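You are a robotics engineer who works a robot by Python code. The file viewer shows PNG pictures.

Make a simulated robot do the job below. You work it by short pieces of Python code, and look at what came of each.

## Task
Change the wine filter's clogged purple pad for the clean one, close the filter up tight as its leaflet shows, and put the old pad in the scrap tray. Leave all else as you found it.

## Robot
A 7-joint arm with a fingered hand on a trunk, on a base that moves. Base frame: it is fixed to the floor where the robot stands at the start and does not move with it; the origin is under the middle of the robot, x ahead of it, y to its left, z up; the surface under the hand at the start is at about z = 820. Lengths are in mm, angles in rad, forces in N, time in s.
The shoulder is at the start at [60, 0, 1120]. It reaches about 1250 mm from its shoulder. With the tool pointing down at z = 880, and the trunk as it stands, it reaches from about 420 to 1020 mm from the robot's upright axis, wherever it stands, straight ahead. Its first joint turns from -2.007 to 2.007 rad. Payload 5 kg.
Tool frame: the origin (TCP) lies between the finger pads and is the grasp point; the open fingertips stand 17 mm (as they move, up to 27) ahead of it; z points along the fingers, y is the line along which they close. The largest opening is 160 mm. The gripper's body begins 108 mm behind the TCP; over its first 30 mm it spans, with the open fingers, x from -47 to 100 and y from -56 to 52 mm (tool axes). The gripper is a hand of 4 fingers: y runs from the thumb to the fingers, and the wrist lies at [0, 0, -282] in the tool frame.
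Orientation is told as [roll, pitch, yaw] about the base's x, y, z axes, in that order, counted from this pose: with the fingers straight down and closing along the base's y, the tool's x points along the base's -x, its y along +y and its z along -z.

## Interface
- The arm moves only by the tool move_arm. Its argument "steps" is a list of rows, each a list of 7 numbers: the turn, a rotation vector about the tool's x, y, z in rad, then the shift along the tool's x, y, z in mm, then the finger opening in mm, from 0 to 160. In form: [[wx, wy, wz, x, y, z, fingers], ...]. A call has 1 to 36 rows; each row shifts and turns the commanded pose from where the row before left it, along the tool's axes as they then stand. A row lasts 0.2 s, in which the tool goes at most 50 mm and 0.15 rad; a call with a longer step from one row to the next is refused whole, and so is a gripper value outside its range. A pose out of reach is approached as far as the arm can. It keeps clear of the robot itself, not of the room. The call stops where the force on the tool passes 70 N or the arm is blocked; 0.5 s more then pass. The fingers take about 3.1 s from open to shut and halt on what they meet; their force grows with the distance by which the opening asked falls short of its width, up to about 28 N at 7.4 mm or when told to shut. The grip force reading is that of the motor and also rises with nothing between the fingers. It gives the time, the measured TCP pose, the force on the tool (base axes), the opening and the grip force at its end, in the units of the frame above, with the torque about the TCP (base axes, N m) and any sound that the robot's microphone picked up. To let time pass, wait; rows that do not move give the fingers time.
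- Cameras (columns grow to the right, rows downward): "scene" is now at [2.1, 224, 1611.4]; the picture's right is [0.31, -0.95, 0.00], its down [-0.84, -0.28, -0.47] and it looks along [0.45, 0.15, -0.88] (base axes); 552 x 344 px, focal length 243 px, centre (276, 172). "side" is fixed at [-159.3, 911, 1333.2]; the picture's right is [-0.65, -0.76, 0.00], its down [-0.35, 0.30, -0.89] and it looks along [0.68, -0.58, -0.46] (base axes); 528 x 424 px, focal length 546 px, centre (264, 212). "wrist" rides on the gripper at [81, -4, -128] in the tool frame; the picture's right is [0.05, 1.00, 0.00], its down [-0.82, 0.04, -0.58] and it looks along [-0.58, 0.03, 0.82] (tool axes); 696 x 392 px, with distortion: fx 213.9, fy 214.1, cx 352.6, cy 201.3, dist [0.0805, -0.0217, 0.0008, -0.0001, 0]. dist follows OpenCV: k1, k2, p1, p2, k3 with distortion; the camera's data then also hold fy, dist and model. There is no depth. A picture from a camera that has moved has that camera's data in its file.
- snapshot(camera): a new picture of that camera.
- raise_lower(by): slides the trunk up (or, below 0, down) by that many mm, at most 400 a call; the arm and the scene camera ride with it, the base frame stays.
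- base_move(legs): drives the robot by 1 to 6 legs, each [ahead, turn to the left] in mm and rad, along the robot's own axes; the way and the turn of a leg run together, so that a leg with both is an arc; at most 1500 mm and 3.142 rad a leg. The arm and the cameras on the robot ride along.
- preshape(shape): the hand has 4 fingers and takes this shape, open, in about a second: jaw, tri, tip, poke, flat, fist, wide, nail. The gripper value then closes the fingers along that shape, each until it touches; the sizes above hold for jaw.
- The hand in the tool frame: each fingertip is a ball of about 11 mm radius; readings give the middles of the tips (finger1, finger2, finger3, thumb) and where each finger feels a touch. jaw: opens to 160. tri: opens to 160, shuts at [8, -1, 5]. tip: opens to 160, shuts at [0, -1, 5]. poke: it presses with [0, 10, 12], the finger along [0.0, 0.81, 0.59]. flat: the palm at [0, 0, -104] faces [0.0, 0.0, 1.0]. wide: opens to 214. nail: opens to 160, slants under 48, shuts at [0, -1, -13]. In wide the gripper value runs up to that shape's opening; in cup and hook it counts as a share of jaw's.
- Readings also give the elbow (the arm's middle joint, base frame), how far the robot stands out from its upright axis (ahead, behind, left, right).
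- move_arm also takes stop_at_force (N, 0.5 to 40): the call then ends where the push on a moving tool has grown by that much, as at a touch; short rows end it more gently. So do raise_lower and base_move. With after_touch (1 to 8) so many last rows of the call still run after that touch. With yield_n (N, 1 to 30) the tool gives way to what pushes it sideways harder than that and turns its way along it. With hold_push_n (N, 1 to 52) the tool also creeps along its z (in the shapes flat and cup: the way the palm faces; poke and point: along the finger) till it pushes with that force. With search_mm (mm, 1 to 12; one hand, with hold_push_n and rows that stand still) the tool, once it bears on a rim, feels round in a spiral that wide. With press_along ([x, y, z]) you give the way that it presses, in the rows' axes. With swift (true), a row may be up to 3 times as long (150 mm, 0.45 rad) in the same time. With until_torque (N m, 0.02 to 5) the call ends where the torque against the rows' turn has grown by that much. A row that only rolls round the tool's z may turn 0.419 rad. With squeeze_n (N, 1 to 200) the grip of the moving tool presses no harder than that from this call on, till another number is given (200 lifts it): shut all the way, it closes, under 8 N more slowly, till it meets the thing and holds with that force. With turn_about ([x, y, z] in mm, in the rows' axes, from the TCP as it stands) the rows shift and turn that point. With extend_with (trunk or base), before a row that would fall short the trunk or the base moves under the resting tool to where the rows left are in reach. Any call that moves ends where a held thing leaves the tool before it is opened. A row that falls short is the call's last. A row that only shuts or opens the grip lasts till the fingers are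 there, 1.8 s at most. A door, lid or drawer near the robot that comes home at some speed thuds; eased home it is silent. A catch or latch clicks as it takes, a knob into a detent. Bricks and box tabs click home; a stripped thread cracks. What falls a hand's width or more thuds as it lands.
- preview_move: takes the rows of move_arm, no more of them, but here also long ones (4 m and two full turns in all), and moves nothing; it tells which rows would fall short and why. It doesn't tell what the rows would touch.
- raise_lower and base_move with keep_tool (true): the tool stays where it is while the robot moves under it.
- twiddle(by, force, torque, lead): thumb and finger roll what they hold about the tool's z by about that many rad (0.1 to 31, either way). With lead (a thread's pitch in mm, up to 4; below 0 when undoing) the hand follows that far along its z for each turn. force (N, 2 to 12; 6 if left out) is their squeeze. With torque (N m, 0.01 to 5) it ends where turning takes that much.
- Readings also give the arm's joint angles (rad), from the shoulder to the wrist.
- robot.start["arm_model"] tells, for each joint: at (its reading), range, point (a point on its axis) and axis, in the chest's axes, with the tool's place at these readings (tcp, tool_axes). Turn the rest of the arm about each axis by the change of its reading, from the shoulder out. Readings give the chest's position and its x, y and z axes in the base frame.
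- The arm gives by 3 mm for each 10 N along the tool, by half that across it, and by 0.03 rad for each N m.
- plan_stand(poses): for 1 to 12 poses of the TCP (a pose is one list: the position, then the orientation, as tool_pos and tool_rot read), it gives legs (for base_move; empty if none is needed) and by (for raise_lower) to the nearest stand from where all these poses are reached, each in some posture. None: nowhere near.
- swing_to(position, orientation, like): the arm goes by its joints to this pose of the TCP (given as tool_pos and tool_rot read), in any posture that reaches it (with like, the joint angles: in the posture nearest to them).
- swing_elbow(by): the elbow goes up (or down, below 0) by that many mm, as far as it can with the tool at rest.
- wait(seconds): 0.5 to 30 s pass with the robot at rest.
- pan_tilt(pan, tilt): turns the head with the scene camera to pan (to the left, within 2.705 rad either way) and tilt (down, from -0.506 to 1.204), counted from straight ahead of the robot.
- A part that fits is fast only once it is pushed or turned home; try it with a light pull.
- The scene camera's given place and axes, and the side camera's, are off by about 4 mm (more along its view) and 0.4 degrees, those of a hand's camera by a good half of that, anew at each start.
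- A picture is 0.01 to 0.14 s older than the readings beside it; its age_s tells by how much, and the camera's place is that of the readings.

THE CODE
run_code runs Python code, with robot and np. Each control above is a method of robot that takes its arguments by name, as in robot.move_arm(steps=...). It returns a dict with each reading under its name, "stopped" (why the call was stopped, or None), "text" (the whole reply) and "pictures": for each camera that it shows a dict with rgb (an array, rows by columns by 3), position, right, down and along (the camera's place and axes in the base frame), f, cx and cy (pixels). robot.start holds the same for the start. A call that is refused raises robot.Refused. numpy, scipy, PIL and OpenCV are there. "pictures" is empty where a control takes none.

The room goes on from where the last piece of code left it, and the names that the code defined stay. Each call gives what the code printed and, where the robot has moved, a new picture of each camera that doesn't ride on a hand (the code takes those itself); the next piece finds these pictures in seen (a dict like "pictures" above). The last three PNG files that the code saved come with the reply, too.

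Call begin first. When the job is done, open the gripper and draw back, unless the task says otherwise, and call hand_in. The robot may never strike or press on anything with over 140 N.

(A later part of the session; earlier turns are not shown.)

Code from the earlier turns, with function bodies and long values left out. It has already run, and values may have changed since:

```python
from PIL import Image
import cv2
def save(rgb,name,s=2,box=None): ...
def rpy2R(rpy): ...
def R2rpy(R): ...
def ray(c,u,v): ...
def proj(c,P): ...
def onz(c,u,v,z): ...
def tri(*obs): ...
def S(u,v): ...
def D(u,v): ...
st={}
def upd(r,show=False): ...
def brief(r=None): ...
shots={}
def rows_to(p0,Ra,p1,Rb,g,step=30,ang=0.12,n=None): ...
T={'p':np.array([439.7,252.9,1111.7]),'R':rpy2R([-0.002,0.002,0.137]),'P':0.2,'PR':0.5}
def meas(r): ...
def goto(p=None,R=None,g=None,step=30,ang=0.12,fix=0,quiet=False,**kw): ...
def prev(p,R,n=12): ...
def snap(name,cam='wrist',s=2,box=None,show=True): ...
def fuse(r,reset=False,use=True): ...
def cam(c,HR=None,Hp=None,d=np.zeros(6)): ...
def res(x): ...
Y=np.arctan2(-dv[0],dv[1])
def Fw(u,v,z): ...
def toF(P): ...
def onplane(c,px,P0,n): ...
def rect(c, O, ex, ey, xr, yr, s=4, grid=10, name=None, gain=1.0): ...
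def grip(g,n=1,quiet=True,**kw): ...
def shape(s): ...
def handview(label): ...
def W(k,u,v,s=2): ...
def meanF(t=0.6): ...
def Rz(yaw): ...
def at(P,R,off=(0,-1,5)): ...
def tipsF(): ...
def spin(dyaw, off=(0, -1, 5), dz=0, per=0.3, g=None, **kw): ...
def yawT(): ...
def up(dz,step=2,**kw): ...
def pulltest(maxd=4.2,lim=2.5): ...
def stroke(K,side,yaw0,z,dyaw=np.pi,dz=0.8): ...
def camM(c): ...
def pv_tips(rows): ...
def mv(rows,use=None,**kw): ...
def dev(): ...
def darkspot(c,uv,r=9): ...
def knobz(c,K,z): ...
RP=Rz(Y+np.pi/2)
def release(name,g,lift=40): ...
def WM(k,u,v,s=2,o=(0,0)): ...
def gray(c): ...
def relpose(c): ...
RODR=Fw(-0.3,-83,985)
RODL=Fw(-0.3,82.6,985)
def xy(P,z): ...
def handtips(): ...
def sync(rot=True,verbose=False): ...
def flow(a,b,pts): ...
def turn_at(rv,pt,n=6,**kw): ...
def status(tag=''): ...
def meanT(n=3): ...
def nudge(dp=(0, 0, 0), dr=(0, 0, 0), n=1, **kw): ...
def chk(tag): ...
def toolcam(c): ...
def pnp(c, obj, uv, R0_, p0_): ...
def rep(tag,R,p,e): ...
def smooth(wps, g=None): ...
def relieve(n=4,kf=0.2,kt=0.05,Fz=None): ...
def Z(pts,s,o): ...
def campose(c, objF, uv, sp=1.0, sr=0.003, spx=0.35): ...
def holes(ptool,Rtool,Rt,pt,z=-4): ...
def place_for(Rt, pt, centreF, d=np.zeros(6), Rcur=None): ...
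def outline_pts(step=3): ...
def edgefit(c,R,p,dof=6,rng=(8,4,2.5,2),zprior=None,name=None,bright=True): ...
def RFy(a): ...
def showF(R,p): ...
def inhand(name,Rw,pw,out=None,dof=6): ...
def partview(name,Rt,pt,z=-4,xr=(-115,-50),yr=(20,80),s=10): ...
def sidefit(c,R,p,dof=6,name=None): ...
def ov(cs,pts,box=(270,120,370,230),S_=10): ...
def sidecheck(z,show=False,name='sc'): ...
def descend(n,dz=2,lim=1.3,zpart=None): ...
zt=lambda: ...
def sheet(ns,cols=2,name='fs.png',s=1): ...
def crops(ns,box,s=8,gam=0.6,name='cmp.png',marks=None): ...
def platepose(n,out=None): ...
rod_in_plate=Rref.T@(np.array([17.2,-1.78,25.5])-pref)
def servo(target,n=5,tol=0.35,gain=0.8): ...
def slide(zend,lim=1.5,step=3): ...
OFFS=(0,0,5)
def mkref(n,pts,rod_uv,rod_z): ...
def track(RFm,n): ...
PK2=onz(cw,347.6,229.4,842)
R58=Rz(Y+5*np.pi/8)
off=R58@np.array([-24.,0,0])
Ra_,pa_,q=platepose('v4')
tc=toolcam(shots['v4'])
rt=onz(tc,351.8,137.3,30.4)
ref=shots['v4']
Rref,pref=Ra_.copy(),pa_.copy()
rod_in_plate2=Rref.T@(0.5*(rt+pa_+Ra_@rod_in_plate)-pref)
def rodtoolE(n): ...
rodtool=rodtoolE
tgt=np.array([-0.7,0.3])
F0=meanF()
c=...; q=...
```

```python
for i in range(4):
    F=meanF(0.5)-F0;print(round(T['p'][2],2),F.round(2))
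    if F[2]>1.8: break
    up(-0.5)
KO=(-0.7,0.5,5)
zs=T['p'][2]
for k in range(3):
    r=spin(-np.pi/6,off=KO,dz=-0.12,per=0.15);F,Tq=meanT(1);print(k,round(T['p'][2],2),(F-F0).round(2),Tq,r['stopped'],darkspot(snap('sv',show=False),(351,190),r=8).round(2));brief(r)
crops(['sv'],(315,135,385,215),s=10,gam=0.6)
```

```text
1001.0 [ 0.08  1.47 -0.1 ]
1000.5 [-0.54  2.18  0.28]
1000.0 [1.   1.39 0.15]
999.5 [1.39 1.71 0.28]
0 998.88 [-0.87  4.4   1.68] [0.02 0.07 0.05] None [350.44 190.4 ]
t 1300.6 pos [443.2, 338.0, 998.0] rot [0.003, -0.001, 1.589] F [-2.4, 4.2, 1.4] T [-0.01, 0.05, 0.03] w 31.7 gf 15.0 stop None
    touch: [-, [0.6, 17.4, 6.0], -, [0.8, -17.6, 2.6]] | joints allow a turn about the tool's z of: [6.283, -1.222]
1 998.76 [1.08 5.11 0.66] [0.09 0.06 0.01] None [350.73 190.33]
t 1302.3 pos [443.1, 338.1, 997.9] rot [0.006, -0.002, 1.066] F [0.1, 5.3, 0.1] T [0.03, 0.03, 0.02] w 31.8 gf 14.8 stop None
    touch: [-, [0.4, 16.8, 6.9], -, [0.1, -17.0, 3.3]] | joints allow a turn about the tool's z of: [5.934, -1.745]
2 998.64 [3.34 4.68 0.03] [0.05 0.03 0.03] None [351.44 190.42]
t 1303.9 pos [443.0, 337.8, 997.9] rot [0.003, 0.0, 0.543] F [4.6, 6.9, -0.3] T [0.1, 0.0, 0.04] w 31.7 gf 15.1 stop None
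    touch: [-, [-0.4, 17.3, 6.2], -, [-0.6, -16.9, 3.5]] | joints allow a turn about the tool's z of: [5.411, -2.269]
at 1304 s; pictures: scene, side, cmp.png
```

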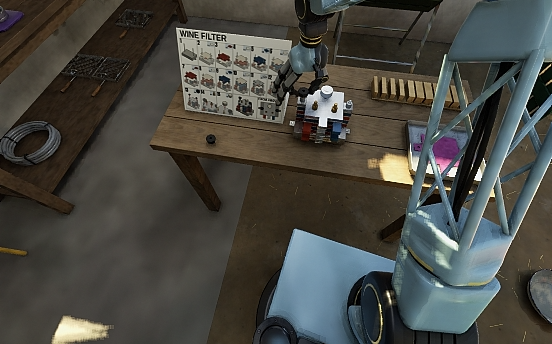

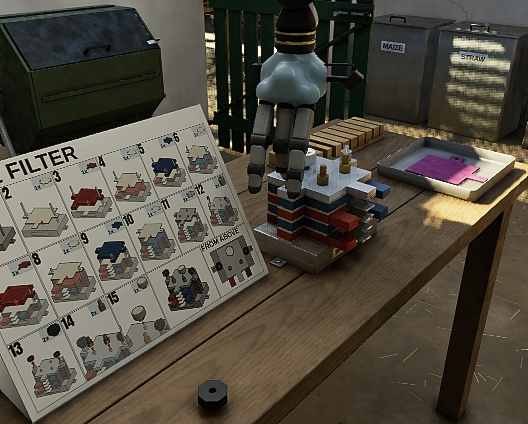

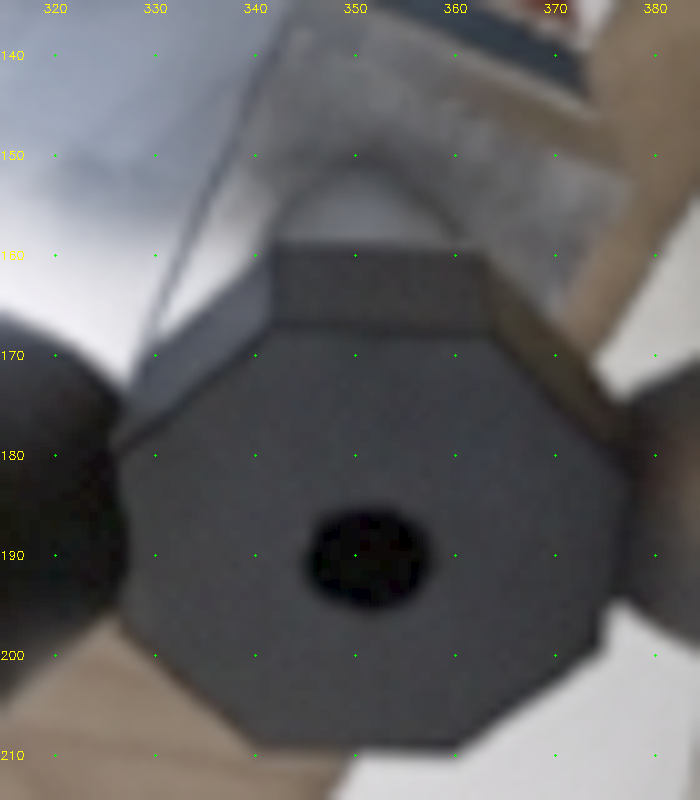

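```python
def ease(n=4,k=0.2):
    for i in range(n):
        F=meanF(0.5)-F0
        if np.linalg.norm(F[:2])<0.9: break
        nudge(np.r_[np.clip(k*F[:2],-1,1),0])
    return F
print(ease().round(2),toF(T['p']),toF(st['p']))
z0=T['p'][2]
for i in range(5):
    up(0.6);F=meanF(0.5)-F0;print(round(T['p'][2],2),F.round(2),st['p'][2],darkspot(snap('sv',show=False),(351,190),r=8).round(2))
    if F[2]<-2.5: break
snap('sc','side',s=12,box=(262,140,332,205));
```

```text
[3.51 1.99 0.35] [  1.99  82.34 998.64] [  1.99  81.9  998.1 ]
999.24 [-2.26 -0.95 -1.28] 998.1 [351.01 189.72]
999.84 [-0.75 -2.4  -1.95] 997.1 [350.35 189.58]
1000.44 [-0.55 -2.09 -1.97] 997.2 [350.27 189.59]
1001.04 [-2.97 -2.78 -3.84] 997.3 [350.39 189.21]
at 1311 s; pictures: scene, side, sc.png
```

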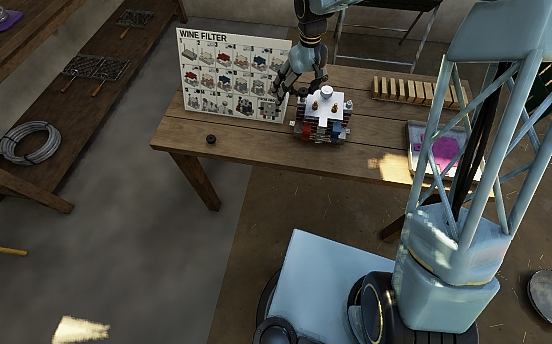

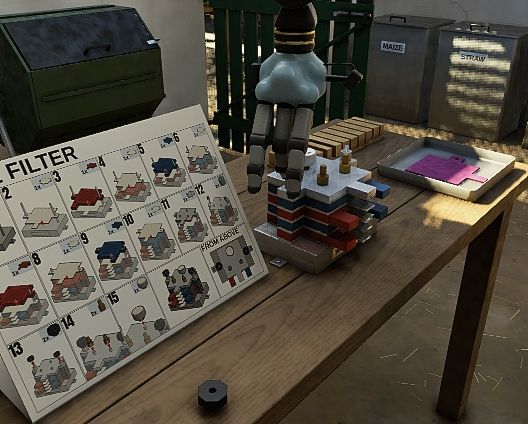

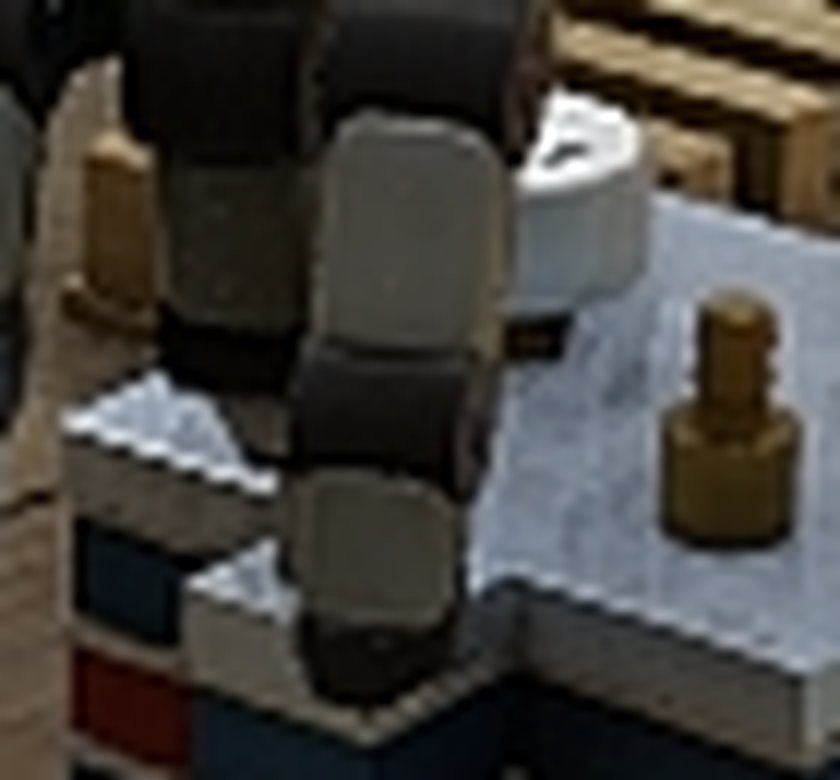

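```python
up(-2.2,step=1.2);print(meanF()-F0)
grip(46,3);sync(verbose=True)
spin(np.pi/2,off=(0,0,5),per=0.3)
KL2=Fw(0,82.6,0)
goto(at(xy(KL2,992.5),R58,OFFS),R58,quiet=True)
c=snap('w0',show=False);uv=darkspot(c,(350.5,190),r=9);print(uv,toF(st['p']),toF(T['p']),rodtool('w0'))
crops(['w0'],(305,135,395,220),s=10,gam=0.6)
snap('sc','side',s=12,box=(262,140,332,205));
```

```text
[-1.1  -1.24 -0.13]
sync dp [-0.36 -0.39  0.41] dr [-2.29  1.24 -0.74] res 0.29
[350.88 189.61] [  0.05  83.1  996.7 ] [  0.   82.6 997.5] (array([ 1.09,  0.68, 12.57]), (110, 118, 0.18))
at 1316 s; pictures: scene, side, cmp.png, sc.png
```

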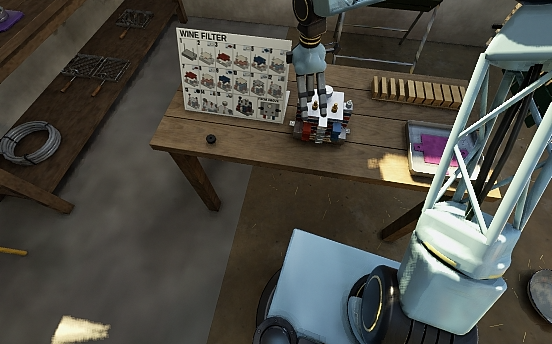

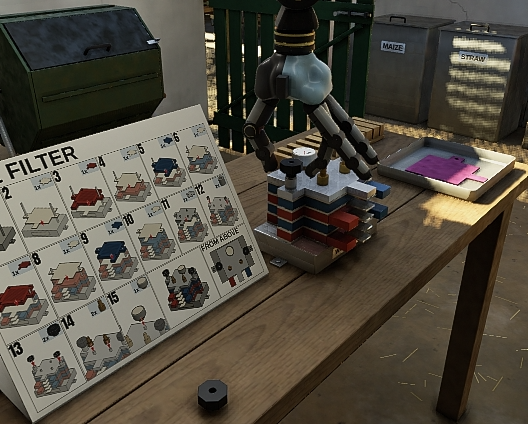

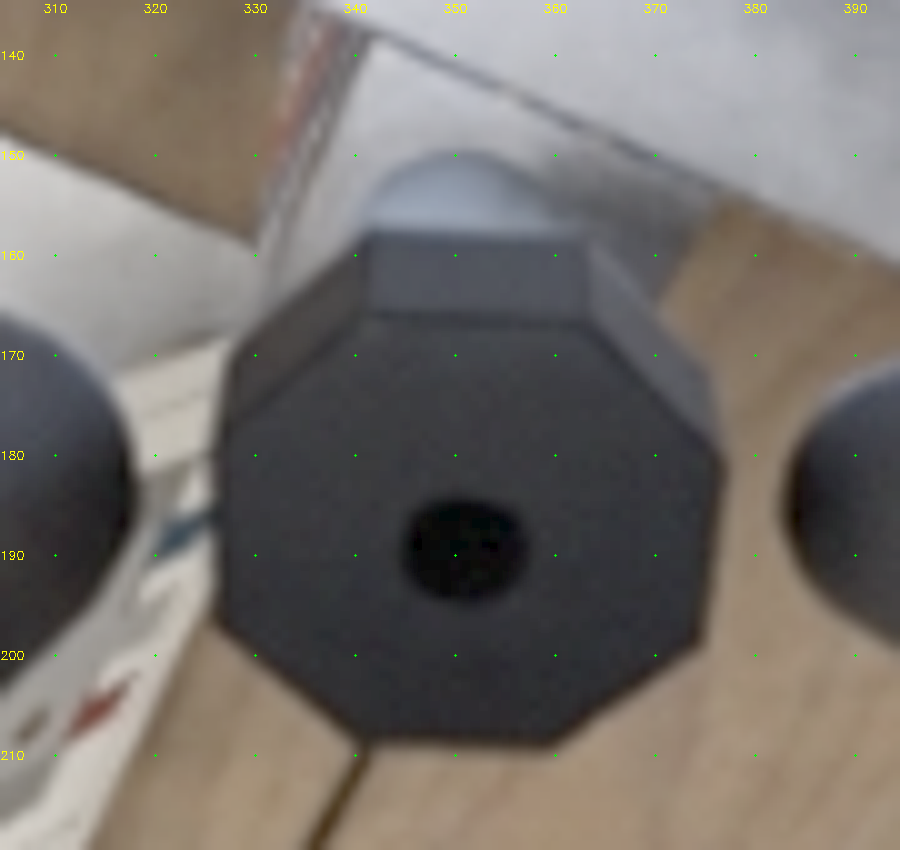

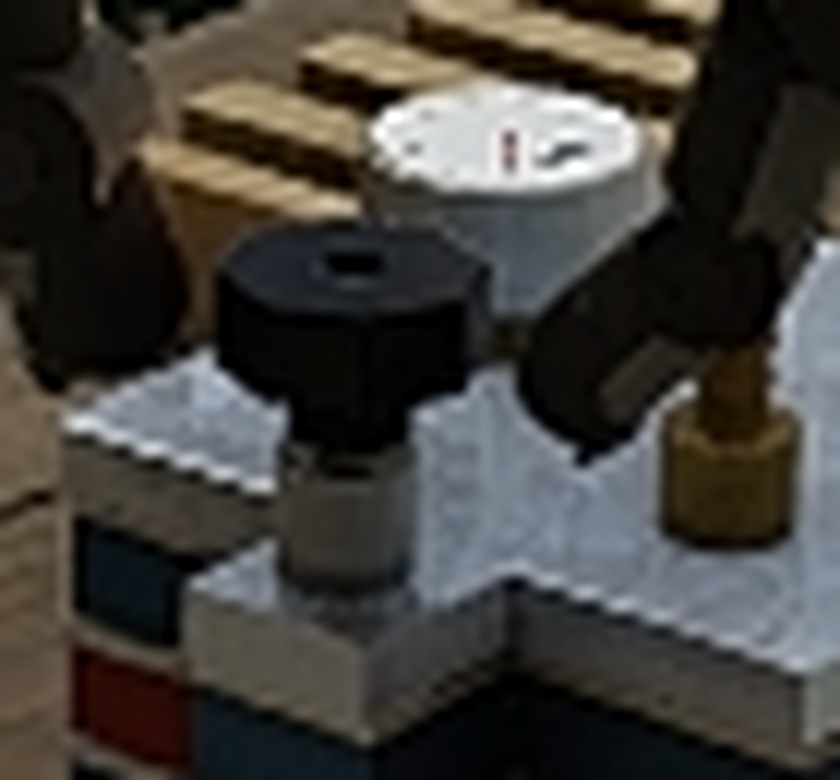

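```python
s0=robot.start['pictures']['side']
def knobpix(c,uv):
    g=cv2.GaussianBlur(c['rgb'].astype(np.float32).mean(2),(0,0),0.5);u0,v0=int(round(uv[0])),int(round(uv[1]))
    w=g[v0-2:v0+3,u0-4:u0+5];wt=np.clip(np.percentile(w,60)-w,0,None);yy,xx=np.mgrid[-2:3,-4:5]
    return np.array([u0+(wt*xx).sum()/wt.sum(),v0+(wt*yy).sum()/wt.sum()]).round(2)
Image.fromarray(np.hstack([np.array(Image.fromarray((255*(c_['rgb']/255.)**0.6).astype(np.uint8)).crop((270,125,365,200)).resize((950,750),Image.BICUBIC)) for c_ in (s0,shots['sc'])])).save('cmp.png')
print('start',knobpix(s0,(291,164)),'now',knobpix(shots['sc'],(291,161.6)))
KO=(0,0.4,5)
done={'L':np.pi/2,'R':0}
def cw_stroke(side,K,yaw0,z,dyaw,tq=0.18,sq=22):
    R=Rz(yaw0)
    d=yaw0-yawU[0]
    if abs(d)>1e-3: spin(d,off=KO,per=0.4)
    yawU[0]=yaw0
    goto(at(xy(K,z),R,KO),R,quiet=True)
    cs=snap('sc','side',show=False);cw_=snap('sv',show=False)
    grip(20,3,squeeze_n=sq);Fa,Ta=meanT(1)
    y0=yawT();r=spin(-dyaw,off=KO,per=0.2,dz=-1.3*dyaw/(2*np.pi),until_torque=tq)
    Fb,Tb=meanT(1);dy=(y0-yawT()+0.5)%(2*np.pi)-0.5;yawU[0]-=dy;done[side]+=dy
    print(side,'turns %.2f'%(done[side]/2/np.pi),'uv',darkspot(cw_,(350.5,190),r=9).round(1),'F',Fa.round(1),Fb.round(1),'Tz',Ta[2],r['wrist_torque'][2],Tb[2],'w',r['gripper_width'],r['stopped'],[l for l in r['text'].split('\n') if 'sound' in l or 'heard' in l])
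    return r,cs
yawU=[Y+5*np.pi/8]
for k in range(4):
    r,cs=cw_stroke('L',KL2,Y+5*np.pi/8,992.5-0.32*k,np.pi/2);print('   side',knobpix(cs,(291,162)))
    if r['stopped']: break
    grip(46,2)
```

```text
start [291.03 164.28] now [290.98 161.63]
L turns 0.50 uv [350.6 189.6] F [-0.8 -0.5 -2.7] [ 3.5  3.4 -1.3] Tz 0.0 0.01 0.03 w 31.2 None []
   side [291.06 161.62]
L turns 0.75 uv [350.8 189.3] F [-0.8 -0.6  0.2] [ 1.4  0.8 -0.2] Tz -0.01 0.03 0.02 w 31.4 None []
   side [290.96 161.73]
L turns 1.00 uv [351.2 188.7] F [-1.2 -0.4 -0.1] [2.1 1.3 0.2] Tz 0.02 0.05 0.03 w 31.6 None []
   side [290.98 161.74]
L turns 1.25 uv [351.9 188.2] F [-1.4 -1.1  0.2] [ 2.1  2.2 -3.2] Tz 0.03 0.03 0.01 w 32.0 None []
   side [290.76 162.11]
at 1350 s; pictures: scene, side, cmp.png
```

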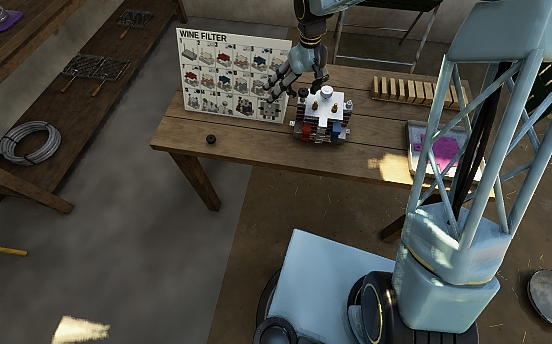

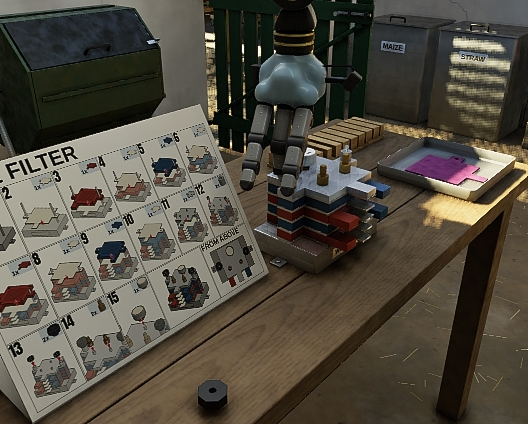

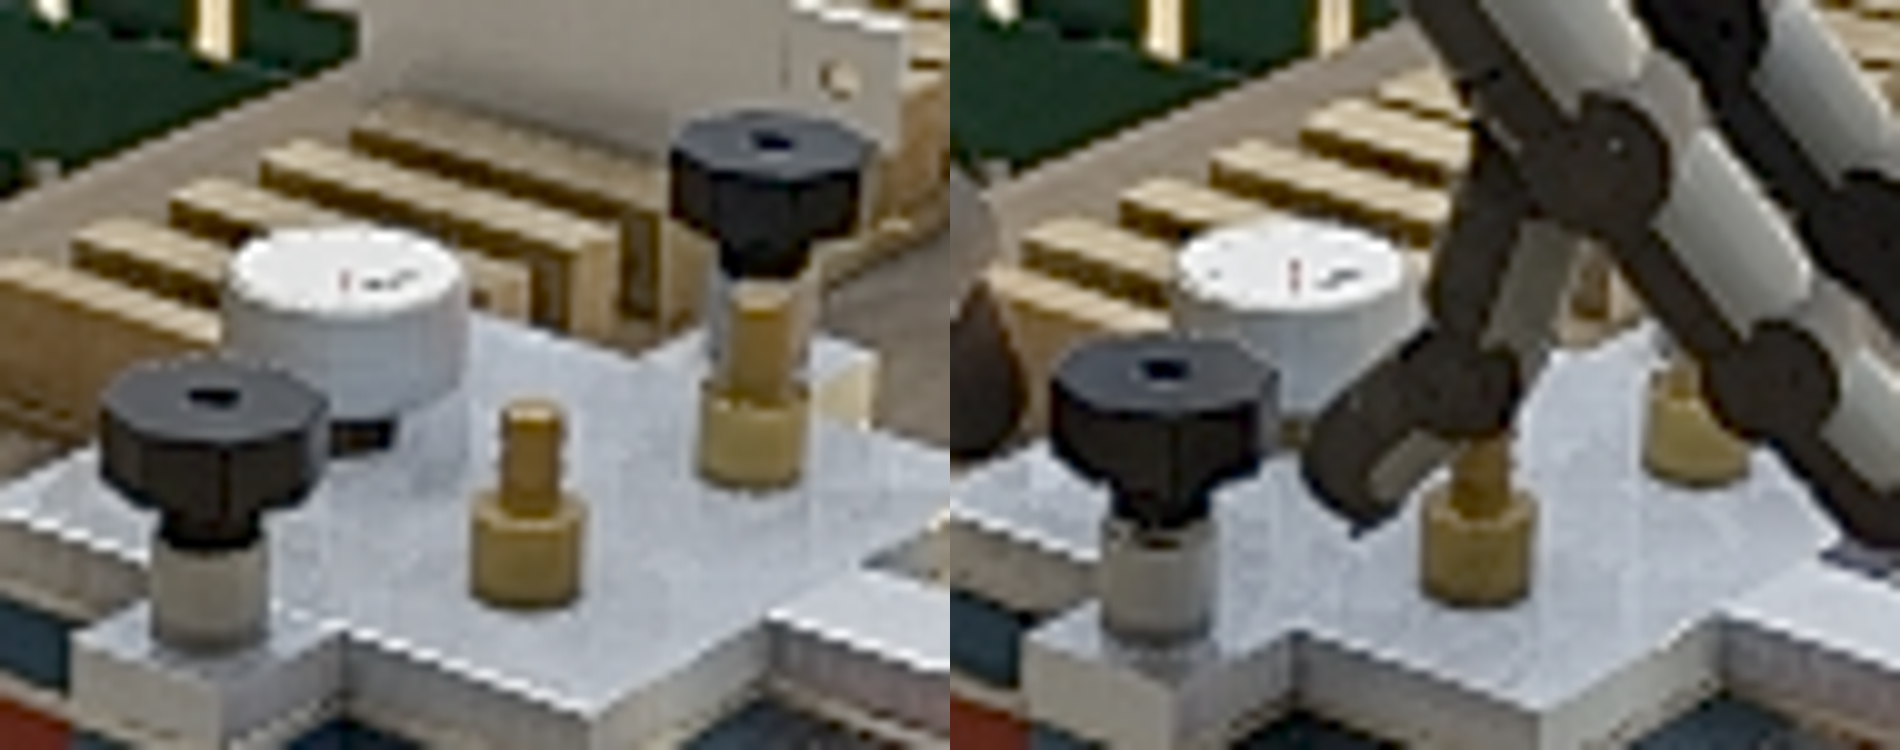

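```python
for k in range(8):
    sync()
    r,cs=cw_stroke('L',KL2,Y+5*np.pi/8,992.5-1.25*(done['L']/2/np.pi-0.25),np.pi/2);print('   side',knobpix(cs,(291,163)))
    if r['stopped']: break
    grip(46,2)
```

```text
L turns 1.50 uv [351.2 188.2] F [ 0.3 -0.6  0.4] [ 3.5 -0.2  0.1] Tz 0.0 0.02 0.07 w 31.8 None []
   side [290.42 162.54]
L turns 1.75 uv [351.3 188.5] F [-2.1 -0.7 -0.1] [1.5 2.9 0. ] Tz 0.03 0.05 0.05 w 31.2 None []
   side [290.56 162.61]
L turns 2.00 uv [351. 190.] F [-0.2 -0.1  0.2] [-0.8 -1.2 -0.6] Tz -0.01 0.01 0.0 w 31.7 None []
   side [290.97 162.63]
L turns 2.25 uv [352.4 189.1] F [-1.5 -0.8  0.1] [ 5.6  0.  -0.1] Tz 0.02 0.03 0.05 w 29.3 None []
   side [290.61 162.67]
L turns 2.50 uv [351.9 189.4] F [-1.7 -1.3 -0.4] [ 0.8 -1.1  0. ] Tz 0.01 0.03 0.01 w 32.3 None []
   side [290.43 163.01]
L turns 2.75 uv [352.5 189.7] F [-1.1 -0.6 -0.2] [ 3.6 -0.6  0. ] Tz 0.0 0.03 0.03 w 29.7 None []
   side [290.42 163.2 ]
L turns 3.00 uv [351.8 189.6] F [-0.   0.2  0.3] [ 2.9 -0.5  0.1] Tz 0.03 -0.01 0.04 w 31.5 None []
   side [290.45 163.3 ]
L turns 3.25 uv [350.9 190.9] F [-0.9 -0.7  0. ] [-1.1 -0.4 -0.1] Tz 0.03 0.06 0.05 w 31.5 None []
   side [290.7  163.41]
at 1418 s; pictures: scene, side
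```

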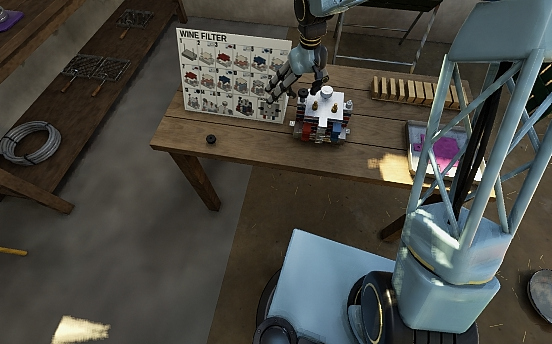

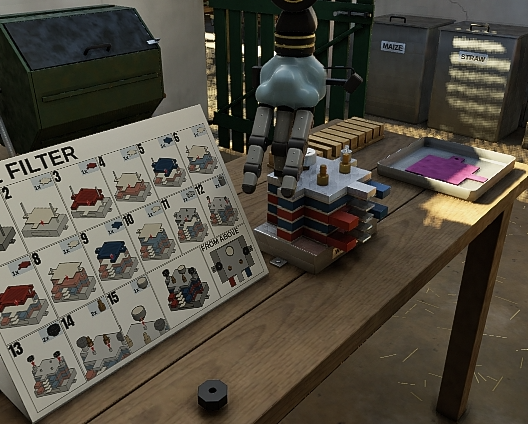

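```python
sync();up(45,step=8)
spin(3*np.pi/8,off=KO,per=0.35)
goto(at(xy(PK2,1040),RP,OFFS),RP,quiet=True,step=25,g=50)
goto(at(xy(PK2,870),RP,OFFS),RP,quiet=True,step=20);sync(verbose=True)
goto(at(xy(PK2,870),RP,OFFS),RP,quiet=True)
c=snap('x0',show=False);cw=cam(c);uv=darkspot(c,proj(cw,xy(PK2,843))[0],r=8);P=onz(cw,*uv,843.5);print(uv,toF(P))
goto(at(xy(P,845),RP,OFFS),RP,quiet=True,step=4,stop_at_force=3)
r=goto(at(xy(P,837),RP,OFFS),RP,quiet=True,step=2,stop_at_force=2.5);print(bool(r['stopped']),toF(T['p']),toF(st['p']),meanF())
for i in range(3):
    c=snap('x1',show=False);uv=darkspot(c,(350.5,189.5),r=9);zk=st['p'][2]*0.5+T['p'][2]*0.5-844;e=onz(toolcam(c),*uv,zk);print(uv,e)
    if np.linalg.norm(e[:2]-[0,0.3])<0.8: break
    nudge(T['R']@np.r_[(e[:2]-[0,0.3])*0.6,0]);robot.wait(seconds=0.5)
crops(['x0','x1'],(305,135,395,220),s=8,gam=0.5)
```

```text
sync dp [-0.67 -0.42 -0.21] dr [-0.6   0.16 -0.52] res 0.25
[352.05 163.13] [-142.96  406.98  843.5 ]
False [-142.96  406.98  842.  ] [-142.76  407.73  843.1 ] [-0.44  0.27 -0.15]
[349.93 190.15] [-1.45  0.08 -1.65]
[350.04 190.15] [-1.23  0.15 -2.  ]
[350.11 188.82] [-0.18  0.15 -1.9 ]
at 1433 s; pictures: scene, side, cmp.png
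```

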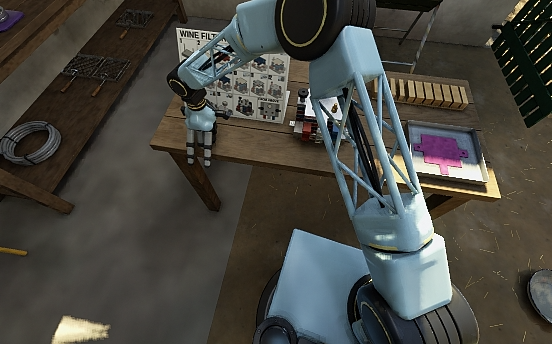

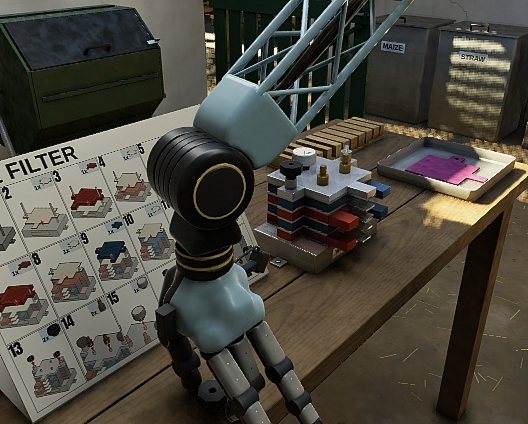

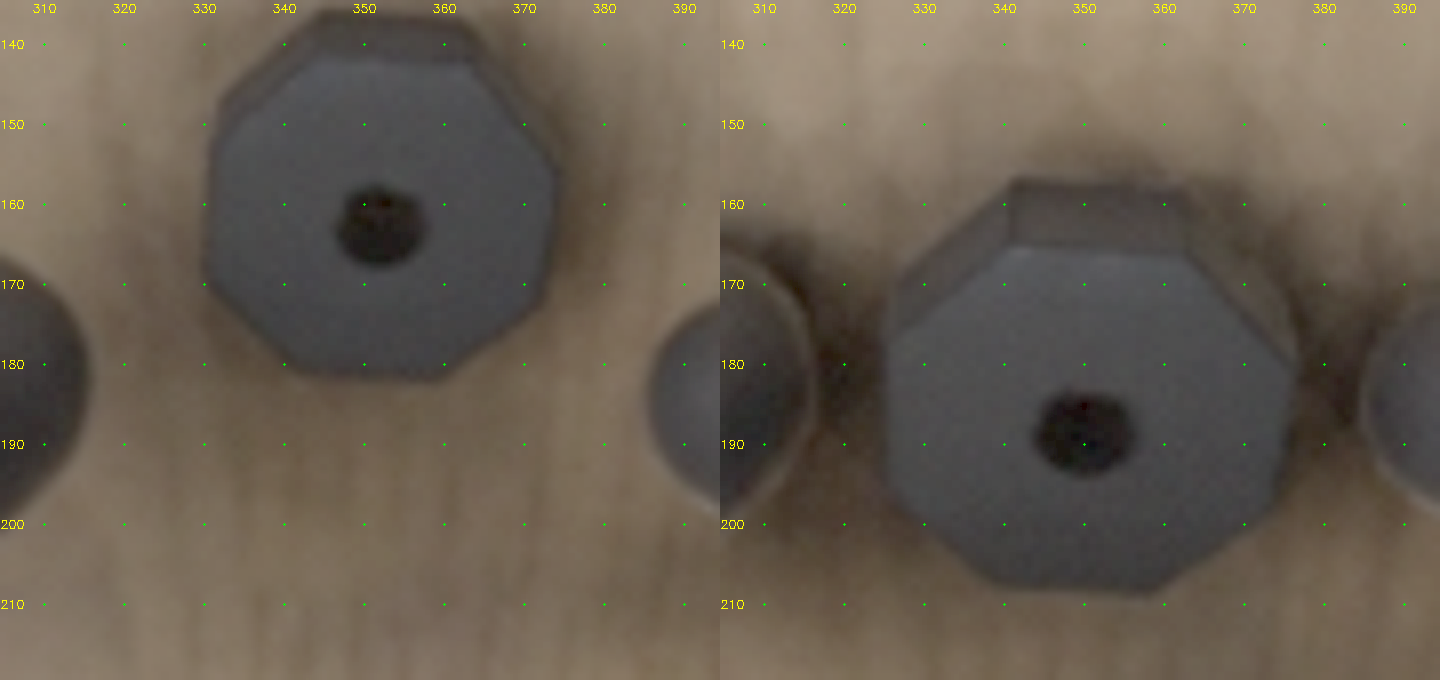

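```python
grip(20,3,squeeze_n=15);status('pinch')
up(20,step=4);c=snap('x3',show=False);print(darkspot(c,(350,189)))
goto(xy(T['p'],1050),quiet=True,step=20)
goto(Fw(-60,-60,1050),RP,quiet=True,step=25)
spin(-7*np.pi/8,off=KO,per=0.25)
Rm38=Rz(Y-3*np.pi/8)
off=Rm38@np.array([-24.,0,0])
goto(at(xy(RODR+off,1035),Rm38,OFFS),Rm38,quiet=True,step=15);sync(verbose=True)
goto(at(xy(RODR+off,1010),Rm38,OFFS),Rm38,quiet=True,step=4);brief()
c=snap('x4')
Ra_,pa_,q=platepose('x4');print(q,showF(c['TR']@Ra_,c['Tp']+c['TR']@pa_))
crops(['x4'],(320,115,380,215),s=10,gam=0.7,marks={'x4':proj(cam(c),RODR)})
print('read',toF(st['p']),'aim',toF(T['p']),darkspot(c,(350,189)))
```

```text
pinch F [ 0.16 -0.05 -0.14] T [-0.02, 0.02, -0.03] w 30.9 gf 14.7 z 842.1 
   tips [[29.7, 105.2, 1.0], [0.2, 24.9, 5.8], [-29.3, 98.2, 3.1], [0.8, -27.7, 4.6]] 
   touch [None, [0.1, 18.2, 6.0], None, [0.1, -18.0, 3.6]]
[351.06 189.61]
sync dp [-0.08 -0.03 -0.03] dr [ 0.1  -0.02 -0.24] res 0.37
t 1449.2 pos [477.9, 154.9, 1015.7] rot [-0.001, 0.0, -1.025] F [1.0, -0.3, -0.2] T [0.0, -0.01, -0.01] w 30.9 gf 14.7 stop None
    touch: [-, [-0.5, 18.7, 6.5], -, [-0.3, -18.6, 4.1]] | joints allow a turn about the tool's z of: [4.189, -3.491]
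(63, 77, 0.18) (array([  0.85,   2.16, 955.67]), array([-18.1,   6. ,  -0.3]))
read [   8.96 -104.58 1015.7 ] aim [   8.88 -105.17 1015.  ] [351.18 189.68]
at 1449 s; pictures: scene, side, x4.png, cmp.png
```

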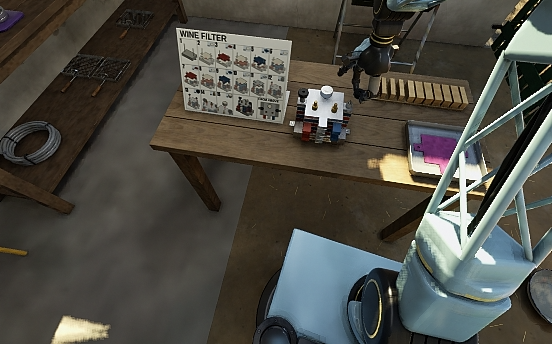

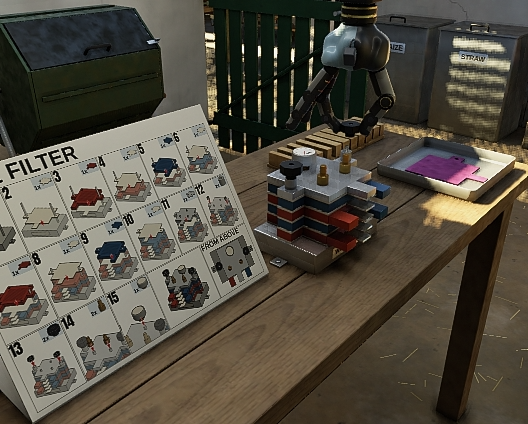

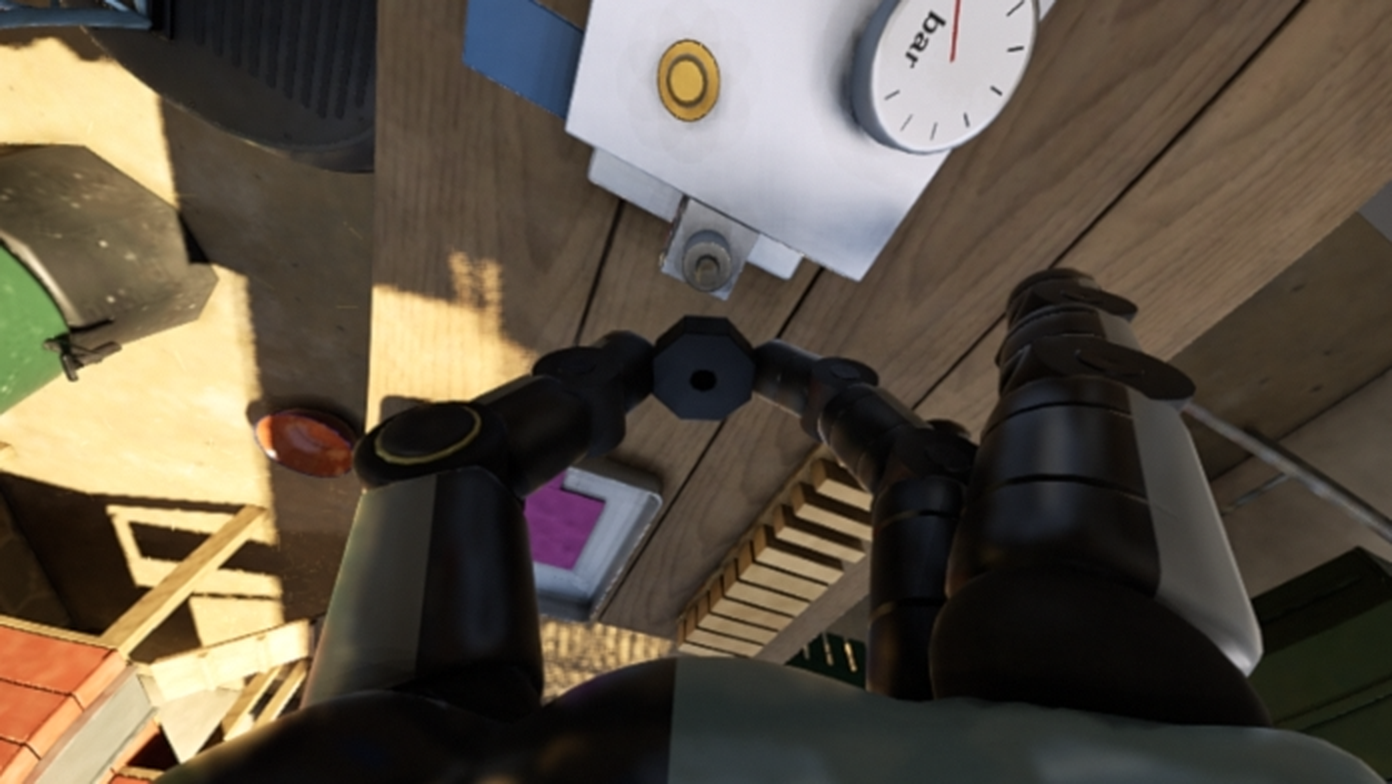

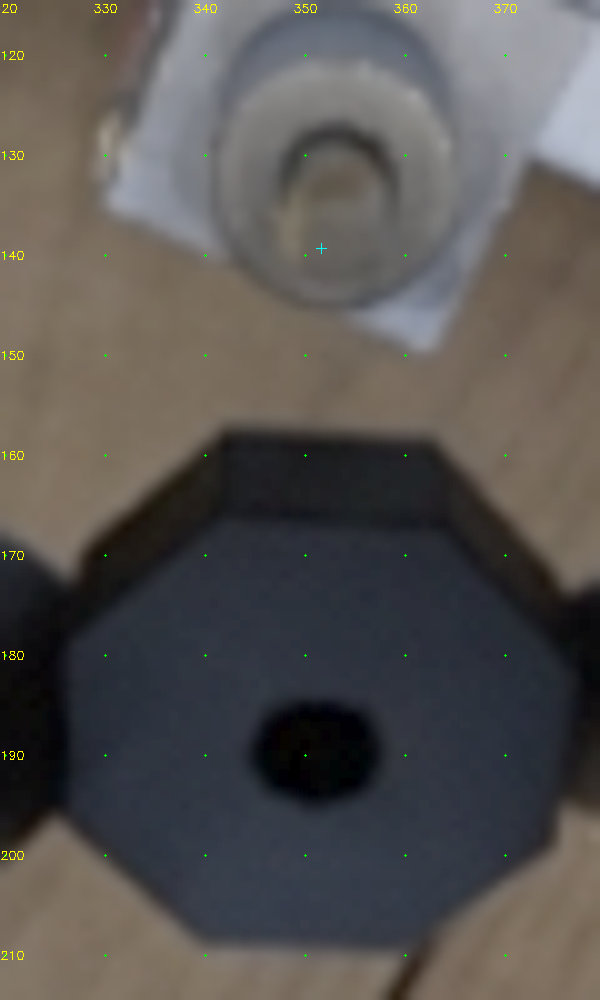

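```python
pts=[(a/2-.5,b/2-.5,z) for a,b,z in [(566,131,956),(861,280,956),(688,78,987),(464,65,941),(588,180,857),(788,279,857),(952,58,984),(890,95,984),(996,90,984),(686,198,956),(758,232,956),(945,152,956),(596,147,956)]]
RFm=mkref('x4',pts[:11],(353.2,137.4),30.4)
rodtool=lambda n:track(RFm,n)
tc=toolcam(shots['x4']);rt=onz(tc,353.2,137.4,30.4);print(rt,onz(tc,351.15,189.65,-2.3))
tgt=np.array([-0.5,0.9])
nudge(T['R']@np.r_[rt[:2]-tgt,0],n=5);up(-4,step=1.5)
servo(tgt,n=4,tol=0.6,gain=0.6)
F0=meanF()
for i in range(11):
    r=up(-1.2,step=1.2,stop_at_force=2.5);F=meanF(0.5);c=snap('sv',show=False);r_,q=rodtool('sv')
    print(round(T['p'][2],1),(F-F0).round(2),r_,q,darkspot(c,(351,190),r=8).round(2),bool(r['stopped']))
    if r['stopped'] or (F-F0)[2]>1.2 or T['p'][2]<999.5: break
    e=r_[:2]-tgt
    if np.linalg.norm(e)>0.8 and T['p'][2]>1004: nudge(T['R']@np.r_[e*0.4,0])
crops(['sv'],(315,135,385,215),s=10,gam=0.6)
snap('sc','side',s=12,box=(312,112,382,177));
```

```text
[25.41  1.07 30.4 ] [-0.58  0.91 -2.3 ]
  rod [-1.74  2.56 27.09] (3, 0.15)
  rod [ 0.19  1.27 26.78] (5, 0.15)
  rod [-1.05  0.58 26.64] (7, 0.32)
  rod [-0.82 -0.68 26.74] (5, 0.26)
1009.8 [-0.27  0.36 -0.09] [-0.29  0.39 26.82] (7, 0.46) [351.17 189.66] False
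1008.6 [-0.01  0.45  0.06] [-0.64  1.25 24.99] (6, 0.27) [351.16 189.69] False
1007.4 [-0.03  0.55 -0.07] [-0.51  2.32 24.55] (6, 0.39) [351.17 189.69] False
1006.2 [-0.16  0.05 -0.32] [-1.55  1.37 23.83] (5, 0.32) [351.18 189.7 ] False
1005.0 [-0.3   0.55 -0.19] [ 0.15  1.4  22.16] (7, 0.68) [351.16 189.69] False
1003.8 [-0.48 -0.48  0.37] [-0.1  -0.43 18.83] (6, 0.26) [351.12 189.31] False
1002.6 [ 0.09 -0.27  0.27] [-0.42  0.37 18.82] (5, 0.22) [351.2  189.29] False
1001.4 [ 0.07  0.19 -0.06] [ 0.74  0.31 17.05] (6, 0.27) [351.2  189.66] False
1000.2 [-0.29 -0.2  -0.47] [ 0.03 -0.07 15.03] (6, 0.24) [351.18 189.6 ] False
998.4 [-1.26 -1.53 -1.37] [ 0.98  0.39 13.89] (6, 0.28) [350.73 189.72] True
at 1469 s; pictures: scene, side, cmp.png, sc.png
```

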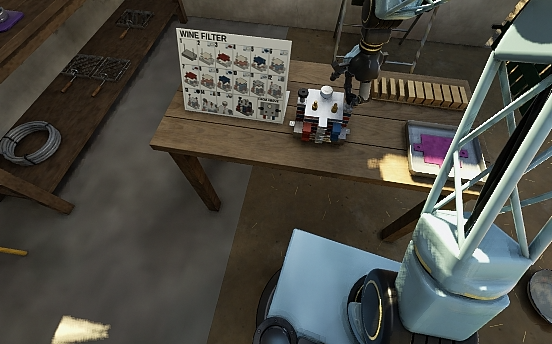

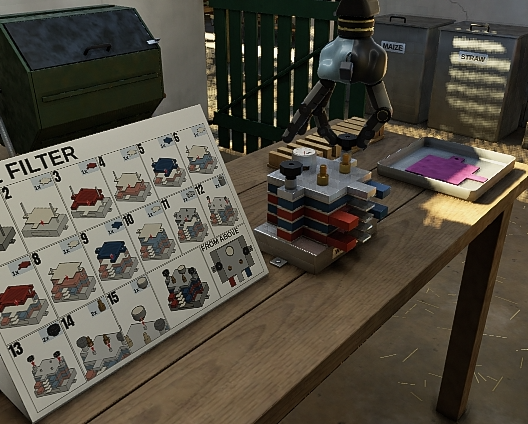

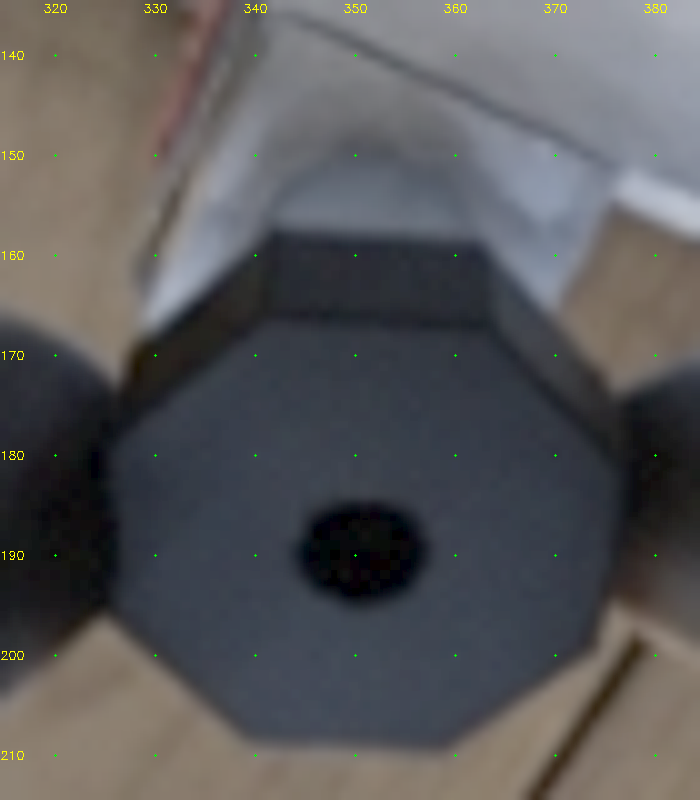

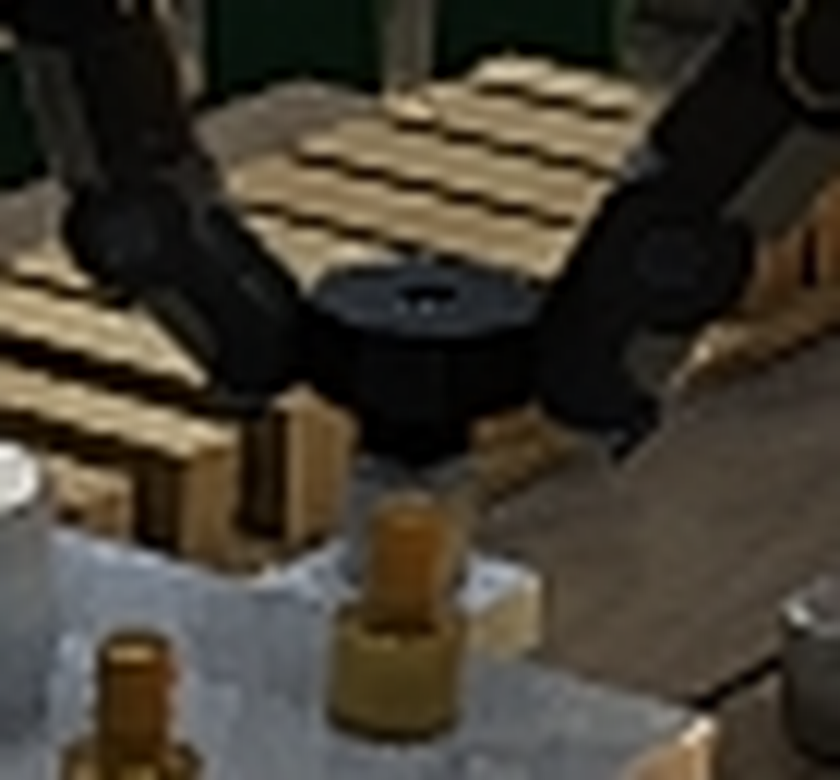

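```python
for i in range(3):
    F=meanF(0.5)-F0;print(round(T['p'][2],2),F.round(2),st['p'][2])
    if F[2]>1.2: break
    up(-0.5)
for k in range(4):
    r=spin(-np.pi/4,off=(-0.3,0.7,5),dz=-0.16,per=0.16,until_torque=0.2);F,Tq=meanT(1);print(k,round(T['p'][2],2),st['p'][2],(F-F0).round(2),Tq,r['stopped'],darkspot(snap('sv',show=False),(351,190),r=8).round(2))
    if r['stopped']: break
    if np.linalg.norm((F-F0)[:2])>2: nudge(np.r_[np.clip(0.15*(F-F0)[:2],-0.7,0.7),0])
brief()
z0=T['p'][2]
for i in range(6):
    up(0.6);F=meanF(0.5)-F0;print(round(T['p'][2],2),F.round(2),st['p'][2])
    if F[2]<-3: break
snap('sc','side',s=12,box=(312,112,382,177));
```

```text
998.35 [-1.37 -1.95 -1.4 ] 998.6
997.85 [-0.92 -1.23 -0.03] 998.4
997.35 [1.48 0.31 2.77] 998.2
0 997.19 998.0 [-1.05 -3.97  2.68] [-0.05 -0.03  0.03] None [350.92 190.26]
1 997.03 997.8 [-1.55 -3.36  1.39] [-0.05 -0.04  0.04] None [351.41 190.15]
2 996.87 997.7 [-4.42  0.33  0.8 ] [-0.03  0.    0.04] None [351.31 190.09]
3 996.71 997.6 [0.09 3.06 0.01] [-0.01  0.03  0.01] None [350.83 190.28]
t 1479.8 pos [465.2, 176.1, 997.6] rot [0.003, -0.001, 2.109] F [-1.2, 1.8, 0.5] T [0.02, 0.05, 0.01] w 30.5 gf 15.3 stop None
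    touch: [-, [0.7, 17.8, 6.5], -, [-0.5, -17.0, 3.7]] | joints allow a turn about the tool's z of: [1.047, -6.283]
997.31 [-0.76  1.21  0.38] 997.5
997.91 [-1.14  0.22 -1.54] 997.7
998.51 [-1.38 -0.73 -1.74] 997.7
999.11 [-1.33 -0.41 -4.43] 998.0
at 1483 s; pictures: scene, side, sc.png
```

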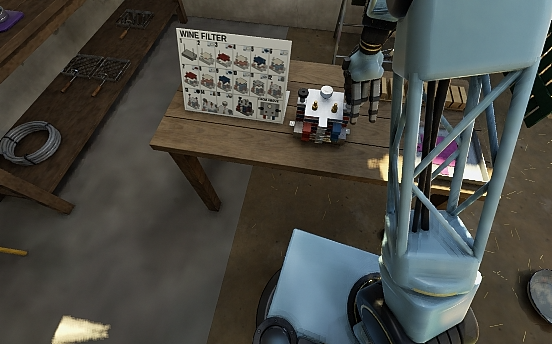

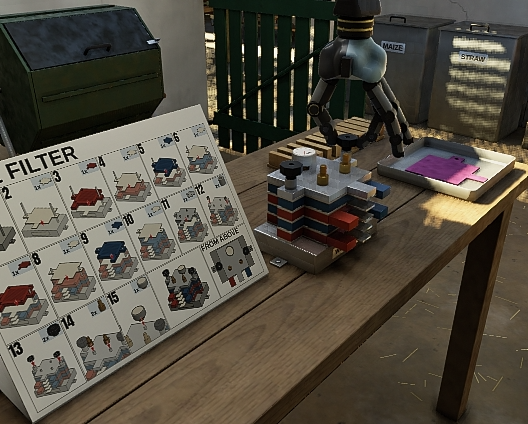

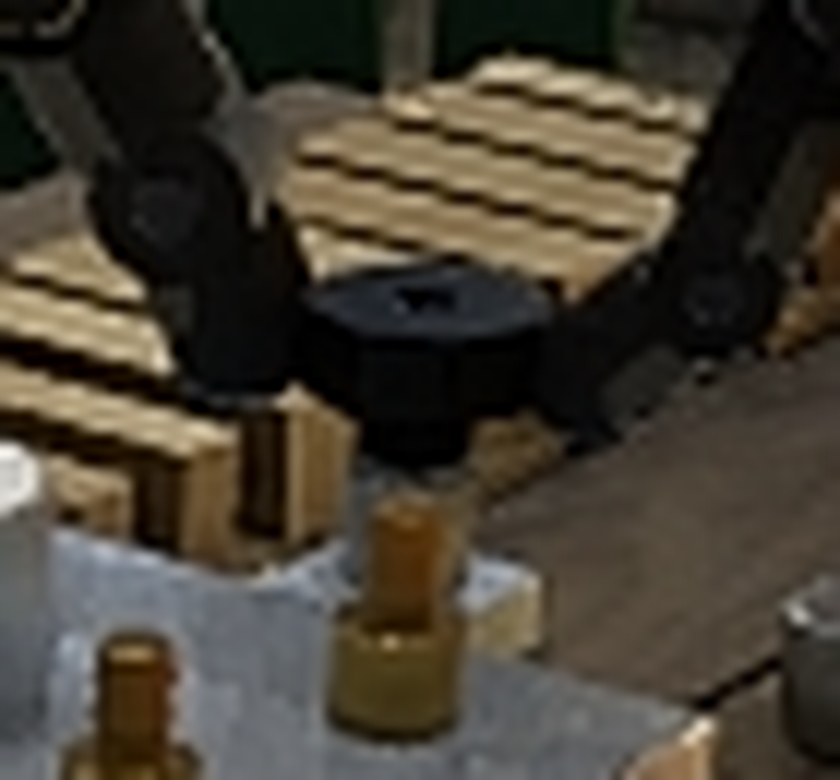

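```python
up(-2.0,step=1);print(meanF()-F0)
grip(46,3);done['R']=np.pi;yawU=[Y-11*np.pi/8]
KR2=Fw(0,-83,0)
print('start',knobpix(s0,(346.6,138.8)))
for k in range(6):
    sync()
    r,cs=cw_stroke('R',KR2,Y-3*np.pi/8,992.5-1.25*(done['R']/2/np.pi-0.25),np.pi);print('   side',knobpix(cs,(347,137.3)))
    if r['stopped']: break
    grip(46,2)
```

```text
[-0.22 -0.54  0.24]
start [346.54 138.45]
R turns 1.00 uv [352.  190.4] F [1.6 0.1 0.1] [ 2.6  1.3 -0. ] Tz 0.03 0.0 0.03 w 30.9 None []
   side [346.84 136.46]
R turns 1.50 uv [352.3 190.9] F [2.  0.4 0. ] [-1.5  2.5 -3.1] Tz 0.0 0.07 0.03 w 31.3 None []
   side [346.69 136.39]
R turns 2.00 uv [352.9 190.4] F [2.8 0.4 0.3] [1.6 1.6 0. ] Tz 0.01 0.04 0.02 w 31.0 None []
   side [346.56 136.76]
R turns 2.50 uv [351.3 190.9] F [-1.4  2.  -0.1] [-0.6  2.4 -0.6] Tz 0.0 0.04 0.03 w 30.8 None []
   side [346.86 137.1 ]
R turns 3.00 uv [351. 191.] F [ 0.6  2.5 -0. ] [-2.1 -1.4  0.2] Tz -0.02 0.04 0.02 w 32.0 None []
   side [346.88 137.33]
R turns 3.50 uv [351.9 191.5] F [-0.1  0.4 -0.3] [2.4 0.  0.3] Tz -0.03 0.06 0.04 w 31.1 None []
   side [346.76 137.64]
at 1554 s; pictures: scene, side
```

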